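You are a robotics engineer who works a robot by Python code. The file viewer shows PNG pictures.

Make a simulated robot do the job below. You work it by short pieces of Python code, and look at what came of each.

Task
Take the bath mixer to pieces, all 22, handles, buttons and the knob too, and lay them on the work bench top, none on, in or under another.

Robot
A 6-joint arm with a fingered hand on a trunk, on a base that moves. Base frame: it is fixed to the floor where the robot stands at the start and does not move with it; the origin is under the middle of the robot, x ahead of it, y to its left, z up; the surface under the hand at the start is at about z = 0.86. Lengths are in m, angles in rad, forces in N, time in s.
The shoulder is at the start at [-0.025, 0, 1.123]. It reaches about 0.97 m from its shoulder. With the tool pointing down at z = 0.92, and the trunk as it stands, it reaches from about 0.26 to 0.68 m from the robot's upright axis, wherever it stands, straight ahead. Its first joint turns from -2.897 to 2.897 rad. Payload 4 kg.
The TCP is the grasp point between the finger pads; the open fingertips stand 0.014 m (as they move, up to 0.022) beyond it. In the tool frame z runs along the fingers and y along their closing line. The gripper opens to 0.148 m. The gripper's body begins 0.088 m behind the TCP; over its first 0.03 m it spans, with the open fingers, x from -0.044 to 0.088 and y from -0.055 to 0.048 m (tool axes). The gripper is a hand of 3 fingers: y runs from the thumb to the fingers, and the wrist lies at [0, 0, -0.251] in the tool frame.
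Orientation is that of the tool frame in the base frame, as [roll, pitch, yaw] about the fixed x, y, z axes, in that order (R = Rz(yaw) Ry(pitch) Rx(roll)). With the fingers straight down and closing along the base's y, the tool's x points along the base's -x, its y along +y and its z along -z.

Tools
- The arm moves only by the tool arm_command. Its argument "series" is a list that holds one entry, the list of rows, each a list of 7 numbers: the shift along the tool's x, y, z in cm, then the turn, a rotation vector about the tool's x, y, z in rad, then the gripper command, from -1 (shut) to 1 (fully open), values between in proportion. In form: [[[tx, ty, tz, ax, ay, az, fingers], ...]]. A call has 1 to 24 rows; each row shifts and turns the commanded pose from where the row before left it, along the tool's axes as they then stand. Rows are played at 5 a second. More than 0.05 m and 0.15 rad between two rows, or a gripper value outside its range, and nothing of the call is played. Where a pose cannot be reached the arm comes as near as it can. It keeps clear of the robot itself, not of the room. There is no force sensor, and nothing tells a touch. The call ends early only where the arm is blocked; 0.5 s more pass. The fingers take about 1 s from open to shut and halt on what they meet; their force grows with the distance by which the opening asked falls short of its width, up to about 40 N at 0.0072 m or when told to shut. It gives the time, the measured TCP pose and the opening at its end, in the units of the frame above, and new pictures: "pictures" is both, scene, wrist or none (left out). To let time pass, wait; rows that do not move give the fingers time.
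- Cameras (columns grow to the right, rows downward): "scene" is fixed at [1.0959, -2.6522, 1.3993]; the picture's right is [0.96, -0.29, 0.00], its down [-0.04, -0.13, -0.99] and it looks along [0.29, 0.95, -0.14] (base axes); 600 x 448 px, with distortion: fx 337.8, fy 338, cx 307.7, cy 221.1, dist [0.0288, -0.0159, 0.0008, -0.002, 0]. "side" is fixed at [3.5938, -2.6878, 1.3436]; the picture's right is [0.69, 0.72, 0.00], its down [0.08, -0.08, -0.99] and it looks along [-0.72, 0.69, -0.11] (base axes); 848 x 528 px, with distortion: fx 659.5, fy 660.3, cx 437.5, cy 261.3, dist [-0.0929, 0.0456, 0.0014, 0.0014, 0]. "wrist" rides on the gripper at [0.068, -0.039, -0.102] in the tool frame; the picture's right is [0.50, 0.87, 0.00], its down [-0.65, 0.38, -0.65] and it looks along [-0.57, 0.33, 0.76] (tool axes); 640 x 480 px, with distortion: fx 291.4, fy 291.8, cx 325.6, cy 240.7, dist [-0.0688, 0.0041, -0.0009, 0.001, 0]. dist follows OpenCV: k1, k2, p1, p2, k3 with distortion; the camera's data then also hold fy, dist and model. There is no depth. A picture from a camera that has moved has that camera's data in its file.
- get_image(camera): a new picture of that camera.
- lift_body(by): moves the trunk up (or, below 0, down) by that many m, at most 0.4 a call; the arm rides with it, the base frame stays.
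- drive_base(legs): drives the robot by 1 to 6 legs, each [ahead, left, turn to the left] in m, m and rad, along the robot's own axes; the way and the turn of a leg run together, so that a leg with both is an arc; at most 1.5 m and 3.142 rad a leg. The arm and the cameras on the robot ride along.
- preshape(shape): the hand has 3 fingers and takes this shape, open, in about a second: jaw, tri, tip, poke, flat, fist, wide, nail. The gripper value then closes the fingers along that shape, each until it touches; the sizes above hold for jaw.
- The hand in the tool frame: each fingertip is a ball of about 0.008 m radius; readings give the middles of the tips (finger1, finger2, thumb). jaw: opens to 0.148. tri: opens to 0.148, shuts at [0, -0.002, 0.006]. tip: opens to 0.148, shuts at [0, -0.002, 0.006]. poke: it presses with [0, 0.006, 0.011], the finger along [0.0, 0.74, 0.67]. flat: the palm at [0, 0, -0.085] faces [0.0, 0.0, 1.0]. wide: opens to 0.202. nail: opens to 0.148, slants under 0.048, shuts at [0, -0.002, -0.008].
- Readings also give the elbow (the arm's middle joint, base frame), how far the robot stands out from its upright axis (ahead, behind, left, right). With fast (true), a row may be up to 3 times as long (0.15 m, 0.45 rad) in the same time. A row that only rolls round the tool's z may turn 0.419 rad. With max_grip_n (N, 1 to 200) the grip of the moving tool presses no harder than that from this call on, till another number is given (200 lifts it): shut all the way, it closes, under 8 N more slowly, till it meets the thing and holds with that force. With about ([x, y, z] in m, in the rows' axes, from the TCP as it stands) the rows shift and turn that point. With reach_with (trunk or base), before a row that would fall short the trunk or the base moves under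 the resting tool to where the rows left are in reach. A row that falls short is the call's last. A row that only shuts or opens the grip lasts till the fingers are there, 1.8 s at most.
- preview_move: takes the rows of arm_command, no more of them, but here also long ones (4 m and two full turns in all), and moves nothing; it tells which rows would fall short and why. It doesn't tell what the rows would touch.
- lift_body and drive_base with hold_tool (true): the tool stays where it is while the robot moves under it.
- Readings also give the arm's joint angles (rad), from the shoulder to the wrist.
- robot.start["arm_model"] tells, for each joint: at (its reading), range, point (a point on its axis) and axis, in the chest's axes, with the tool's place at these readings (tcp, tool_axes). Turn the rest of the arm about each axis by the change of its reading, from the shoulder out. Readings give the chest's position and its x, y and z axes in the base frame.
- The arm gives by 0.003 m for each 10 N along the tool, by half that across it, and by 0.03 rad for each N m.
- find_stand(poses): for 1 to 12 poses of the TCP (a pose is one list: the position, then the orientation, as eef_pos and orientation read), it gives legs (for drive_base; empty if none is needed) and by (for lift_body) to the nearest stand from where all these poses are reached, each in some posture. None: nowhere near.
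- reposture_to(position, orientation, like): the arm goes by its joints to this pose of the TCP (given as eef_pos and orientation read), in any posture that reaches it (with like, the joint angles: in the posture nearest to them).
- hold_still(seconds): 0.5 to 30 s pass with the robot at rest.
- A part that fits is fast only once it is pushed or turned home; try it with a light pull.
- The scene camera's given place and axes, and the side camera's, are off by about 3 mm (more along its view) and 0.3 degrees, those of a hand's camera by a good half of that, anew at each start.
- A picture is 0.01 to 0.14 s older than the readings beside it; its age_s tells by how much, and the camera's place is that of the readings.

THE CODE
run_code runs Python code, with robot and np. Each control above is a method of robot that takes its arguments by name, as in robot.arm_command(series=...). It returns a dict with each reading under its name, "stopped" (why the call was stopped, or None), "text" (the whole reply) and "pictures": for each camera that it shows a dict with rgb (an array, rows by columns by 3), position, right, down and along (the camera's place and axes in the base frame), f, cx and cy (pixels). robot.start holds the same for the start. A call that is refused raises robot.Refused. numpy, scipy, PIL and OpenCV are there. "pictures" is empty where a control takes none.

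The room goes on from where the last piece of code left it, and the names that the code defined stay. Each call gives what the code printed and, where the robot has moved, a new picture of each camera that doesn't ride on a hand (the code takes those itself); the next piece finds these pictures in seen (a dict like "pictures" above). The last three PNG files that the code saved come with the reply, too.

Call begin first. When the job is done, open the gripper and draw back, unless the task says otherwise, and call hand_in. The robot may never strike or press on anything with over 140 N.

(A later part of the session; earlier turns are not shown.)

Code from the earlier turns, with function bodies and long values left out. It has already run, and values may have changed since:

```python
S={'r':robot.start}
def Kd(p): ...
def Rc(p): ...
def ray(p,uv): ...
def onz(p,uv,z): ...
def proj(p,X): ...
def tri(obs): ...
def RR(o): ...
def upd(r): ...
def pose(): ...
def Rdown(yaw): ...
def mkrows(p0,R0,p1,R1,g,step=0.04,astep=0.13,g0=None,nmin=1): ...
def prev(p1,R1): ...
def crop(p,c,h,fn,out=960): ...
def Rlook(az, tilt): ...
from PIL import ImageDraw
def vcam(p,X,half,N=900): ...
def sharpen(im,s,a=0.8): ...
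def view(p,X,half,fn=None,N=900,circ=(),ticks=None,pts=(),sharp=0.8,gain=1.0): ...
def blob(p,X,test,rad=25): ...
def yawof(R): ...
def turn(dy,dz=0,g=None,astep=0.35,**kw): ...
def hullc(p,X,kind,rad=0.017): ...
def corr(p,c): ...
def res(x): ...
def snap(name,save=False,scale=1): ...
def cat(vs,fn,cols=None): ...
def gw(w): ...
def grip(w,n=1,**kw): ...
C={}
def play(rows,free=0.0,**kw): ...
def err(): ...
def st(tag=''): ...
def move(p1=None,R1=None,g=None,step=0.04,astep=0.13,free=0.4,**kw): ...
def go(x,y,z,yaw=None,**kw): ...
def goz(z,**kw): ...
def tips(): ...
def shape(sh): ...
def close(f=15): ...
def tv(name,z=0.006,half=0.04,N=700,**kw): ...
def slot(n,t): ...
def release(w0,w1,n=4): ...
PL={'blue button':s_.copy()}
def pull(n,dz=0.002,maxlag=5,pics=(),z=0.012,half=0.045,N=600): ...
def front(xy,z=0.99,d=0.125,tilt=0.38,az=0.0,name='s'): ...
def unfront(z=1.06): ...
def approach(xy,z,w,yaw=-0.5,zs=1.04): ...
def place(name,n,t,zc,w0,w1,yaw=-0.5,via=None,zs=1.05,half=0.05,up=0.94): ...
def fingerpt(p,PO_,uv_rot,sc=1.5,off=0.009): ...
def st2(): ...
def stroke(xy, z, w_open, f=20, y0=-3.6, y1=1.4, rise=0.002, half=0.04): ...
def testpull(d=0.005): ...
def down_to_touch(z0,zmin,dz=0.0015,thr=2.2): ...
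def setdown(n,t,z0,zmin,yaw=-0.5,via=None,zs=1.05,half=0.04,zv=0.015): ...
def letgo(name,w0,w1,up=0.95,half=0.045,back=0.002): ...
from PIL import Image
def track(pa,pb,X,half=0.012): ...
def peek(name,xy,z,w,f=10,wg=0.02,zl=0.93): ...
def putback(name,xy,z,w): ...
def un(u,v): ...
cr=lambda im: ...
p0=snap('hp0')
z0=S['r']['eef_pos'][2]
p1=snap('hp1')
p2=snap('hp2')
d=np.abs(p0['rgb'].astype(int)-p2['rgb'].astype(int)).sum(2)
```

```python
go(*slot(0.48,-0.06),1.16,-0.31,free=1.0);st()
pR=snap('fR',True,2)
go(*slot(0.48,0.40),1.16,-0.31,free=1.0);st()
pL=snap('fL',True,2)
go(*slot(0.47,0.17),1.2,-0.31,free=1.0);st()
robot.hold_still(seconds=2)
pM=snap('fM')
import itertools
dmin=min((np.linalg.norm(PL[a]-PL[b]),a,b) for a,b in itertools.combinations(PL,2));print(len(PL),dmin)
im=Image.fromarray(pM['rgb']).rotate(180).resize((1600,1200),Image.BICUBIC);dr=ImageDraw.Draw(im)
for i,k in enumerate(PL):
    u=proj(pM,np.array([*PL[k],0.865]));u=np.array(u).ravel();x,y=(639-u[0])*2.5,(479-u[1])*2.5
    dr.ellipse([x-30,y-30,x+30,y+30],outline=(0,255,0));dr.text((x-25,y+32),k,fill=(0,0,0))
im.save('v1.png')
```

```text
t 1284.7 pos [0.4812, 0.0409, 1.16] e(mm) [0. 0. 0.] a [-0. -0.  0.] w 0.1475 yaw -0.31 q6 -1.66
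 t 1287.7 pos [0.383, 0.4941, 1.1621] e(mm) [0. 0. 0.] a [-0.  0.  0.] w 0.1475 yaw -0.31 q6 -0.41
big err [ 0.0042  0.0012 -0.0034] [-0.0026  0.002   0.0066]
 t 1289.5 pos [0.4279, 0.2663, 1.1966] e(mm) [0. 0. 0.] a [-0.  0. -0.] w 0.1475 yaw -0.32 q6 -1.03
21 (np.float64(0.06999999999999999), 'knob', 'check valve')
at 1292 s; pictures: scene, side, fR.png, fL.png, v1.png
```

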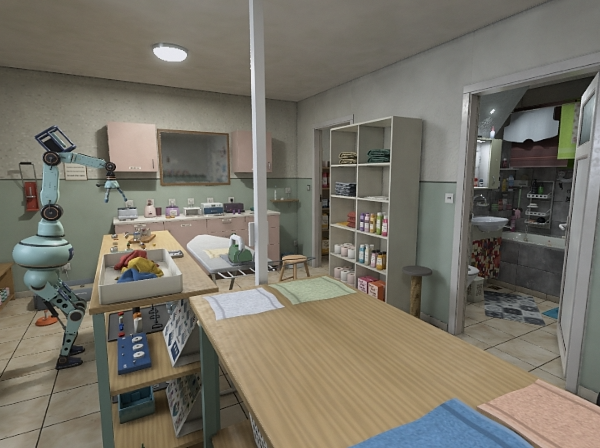

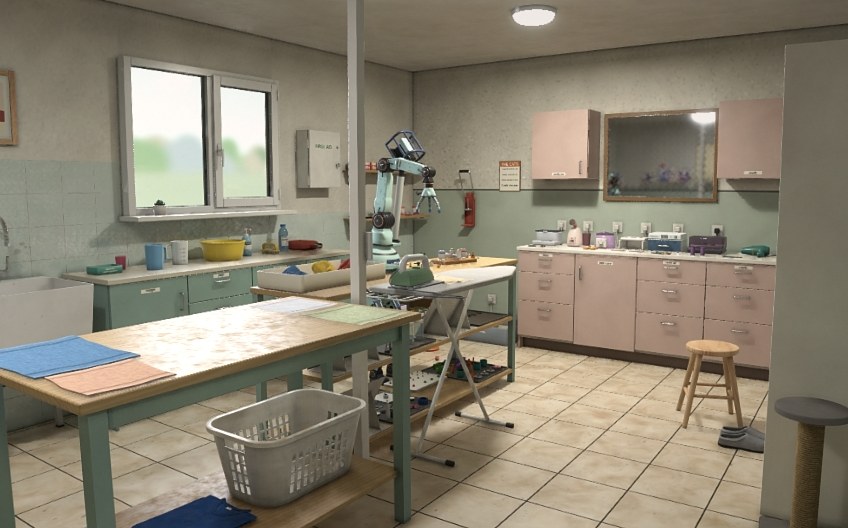

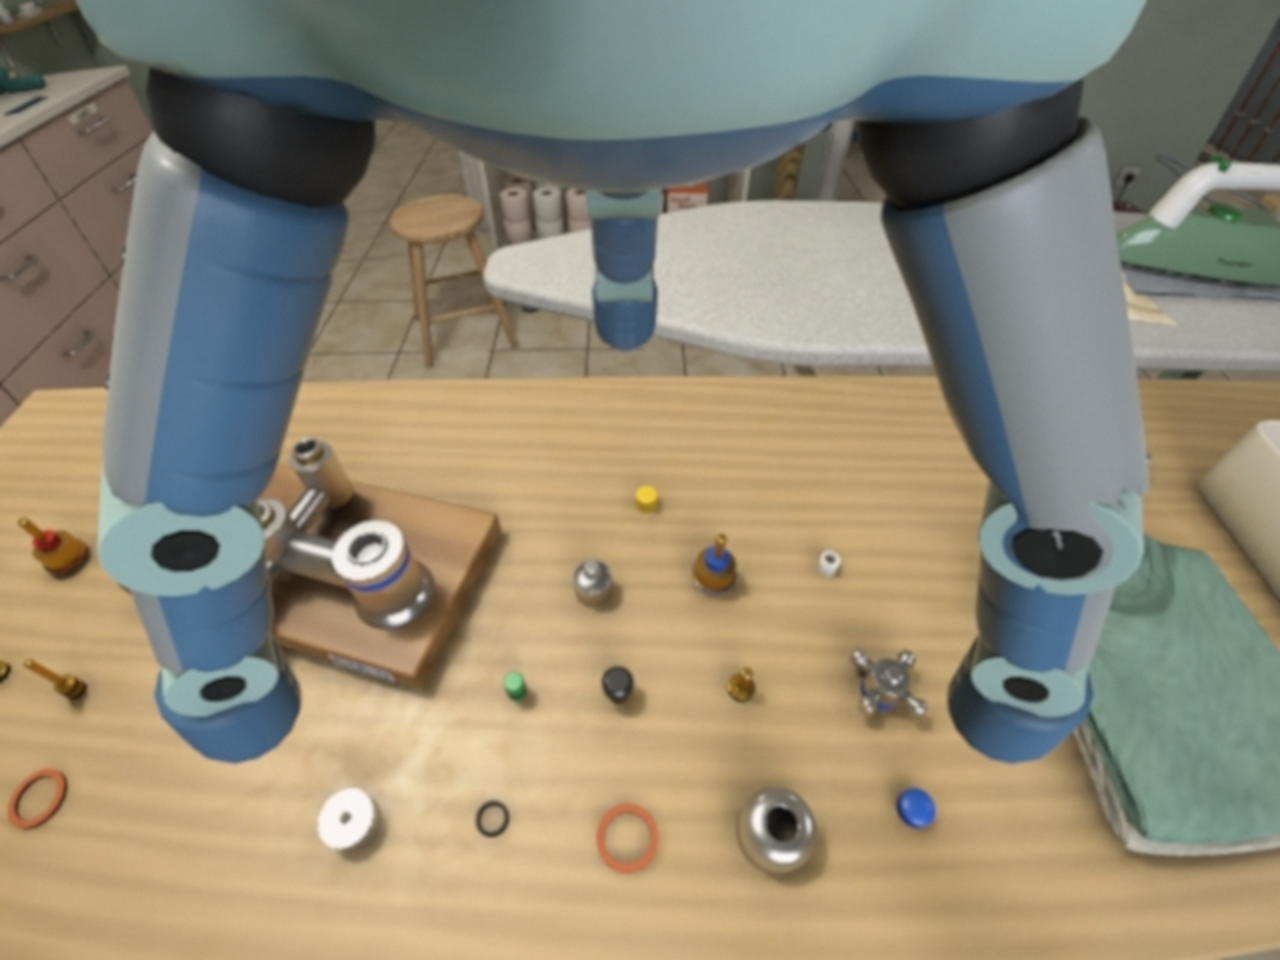

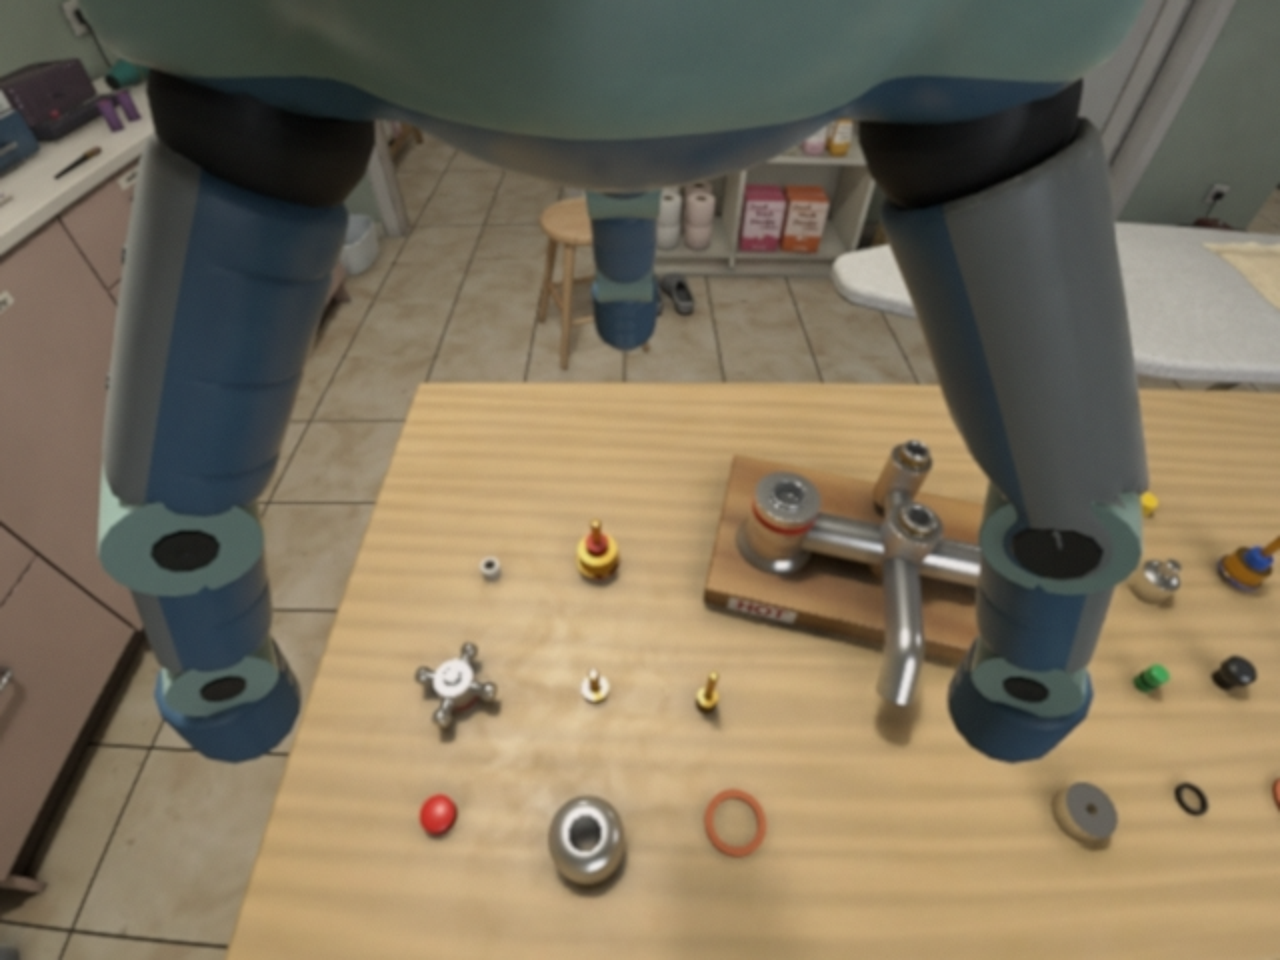

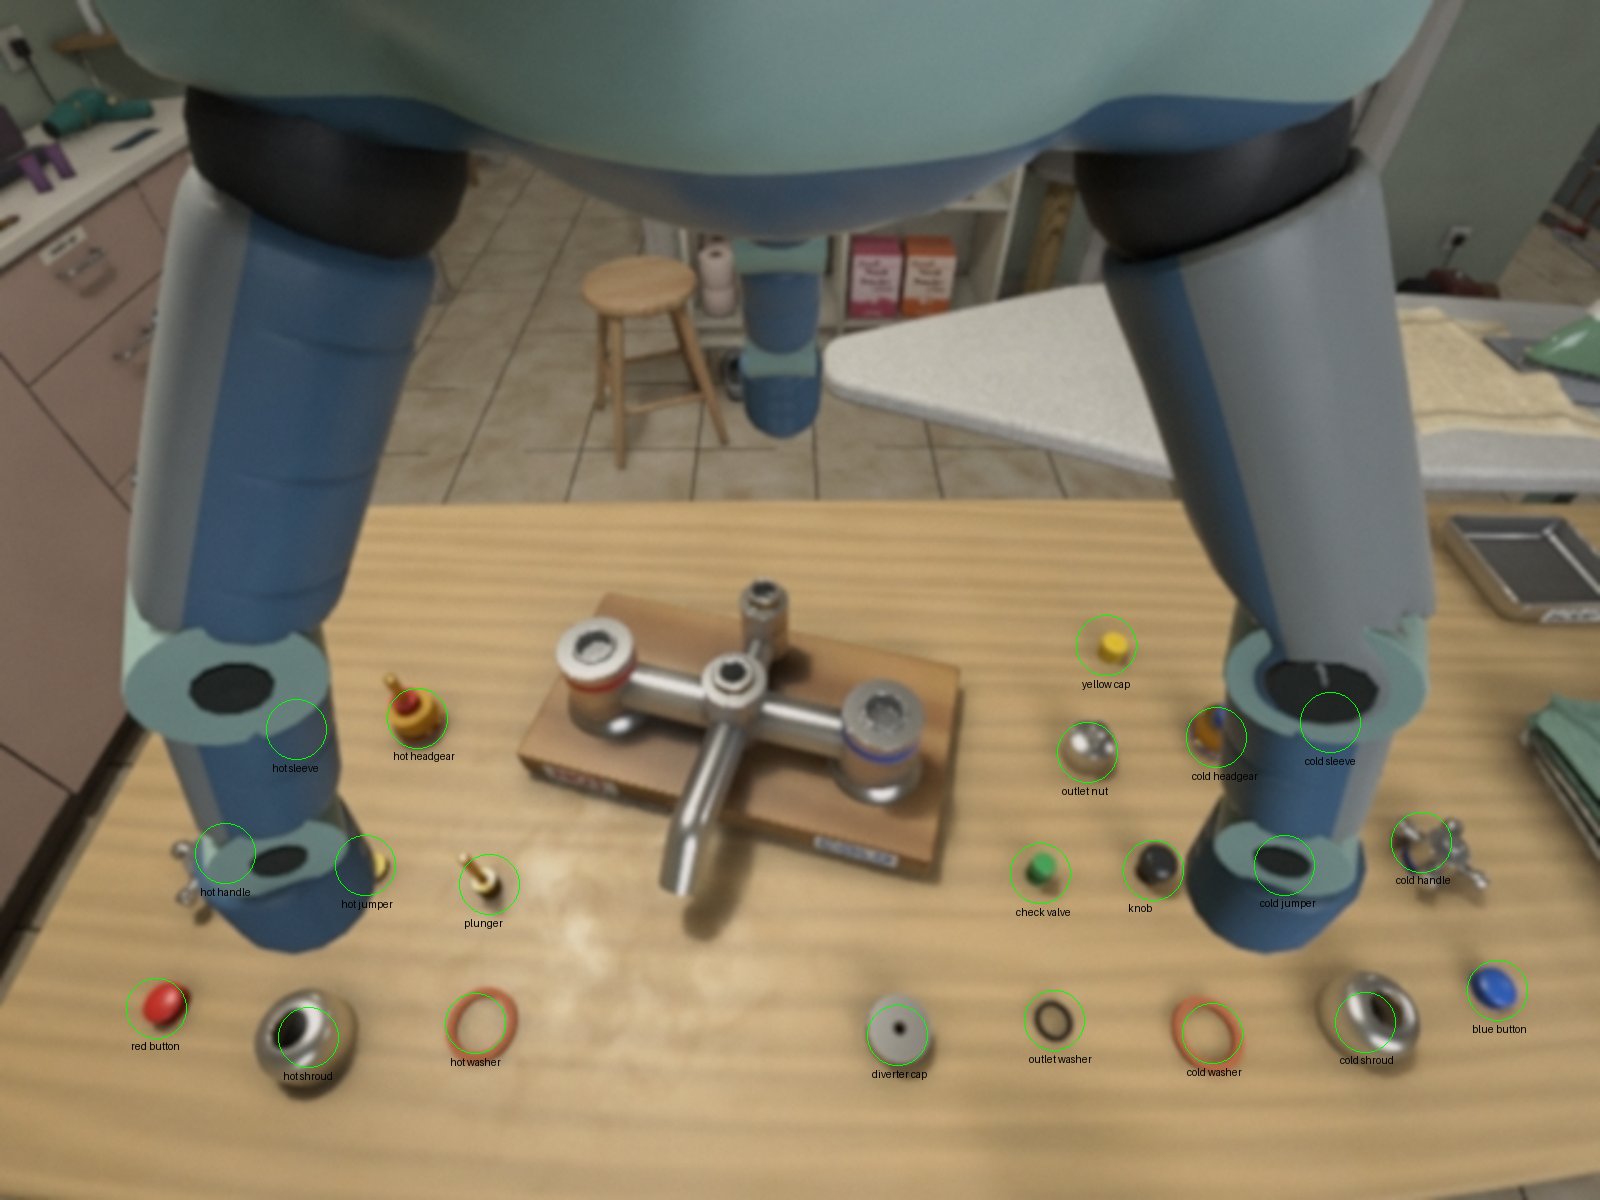

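Request:
hand_in()

```text
Handed in.
```

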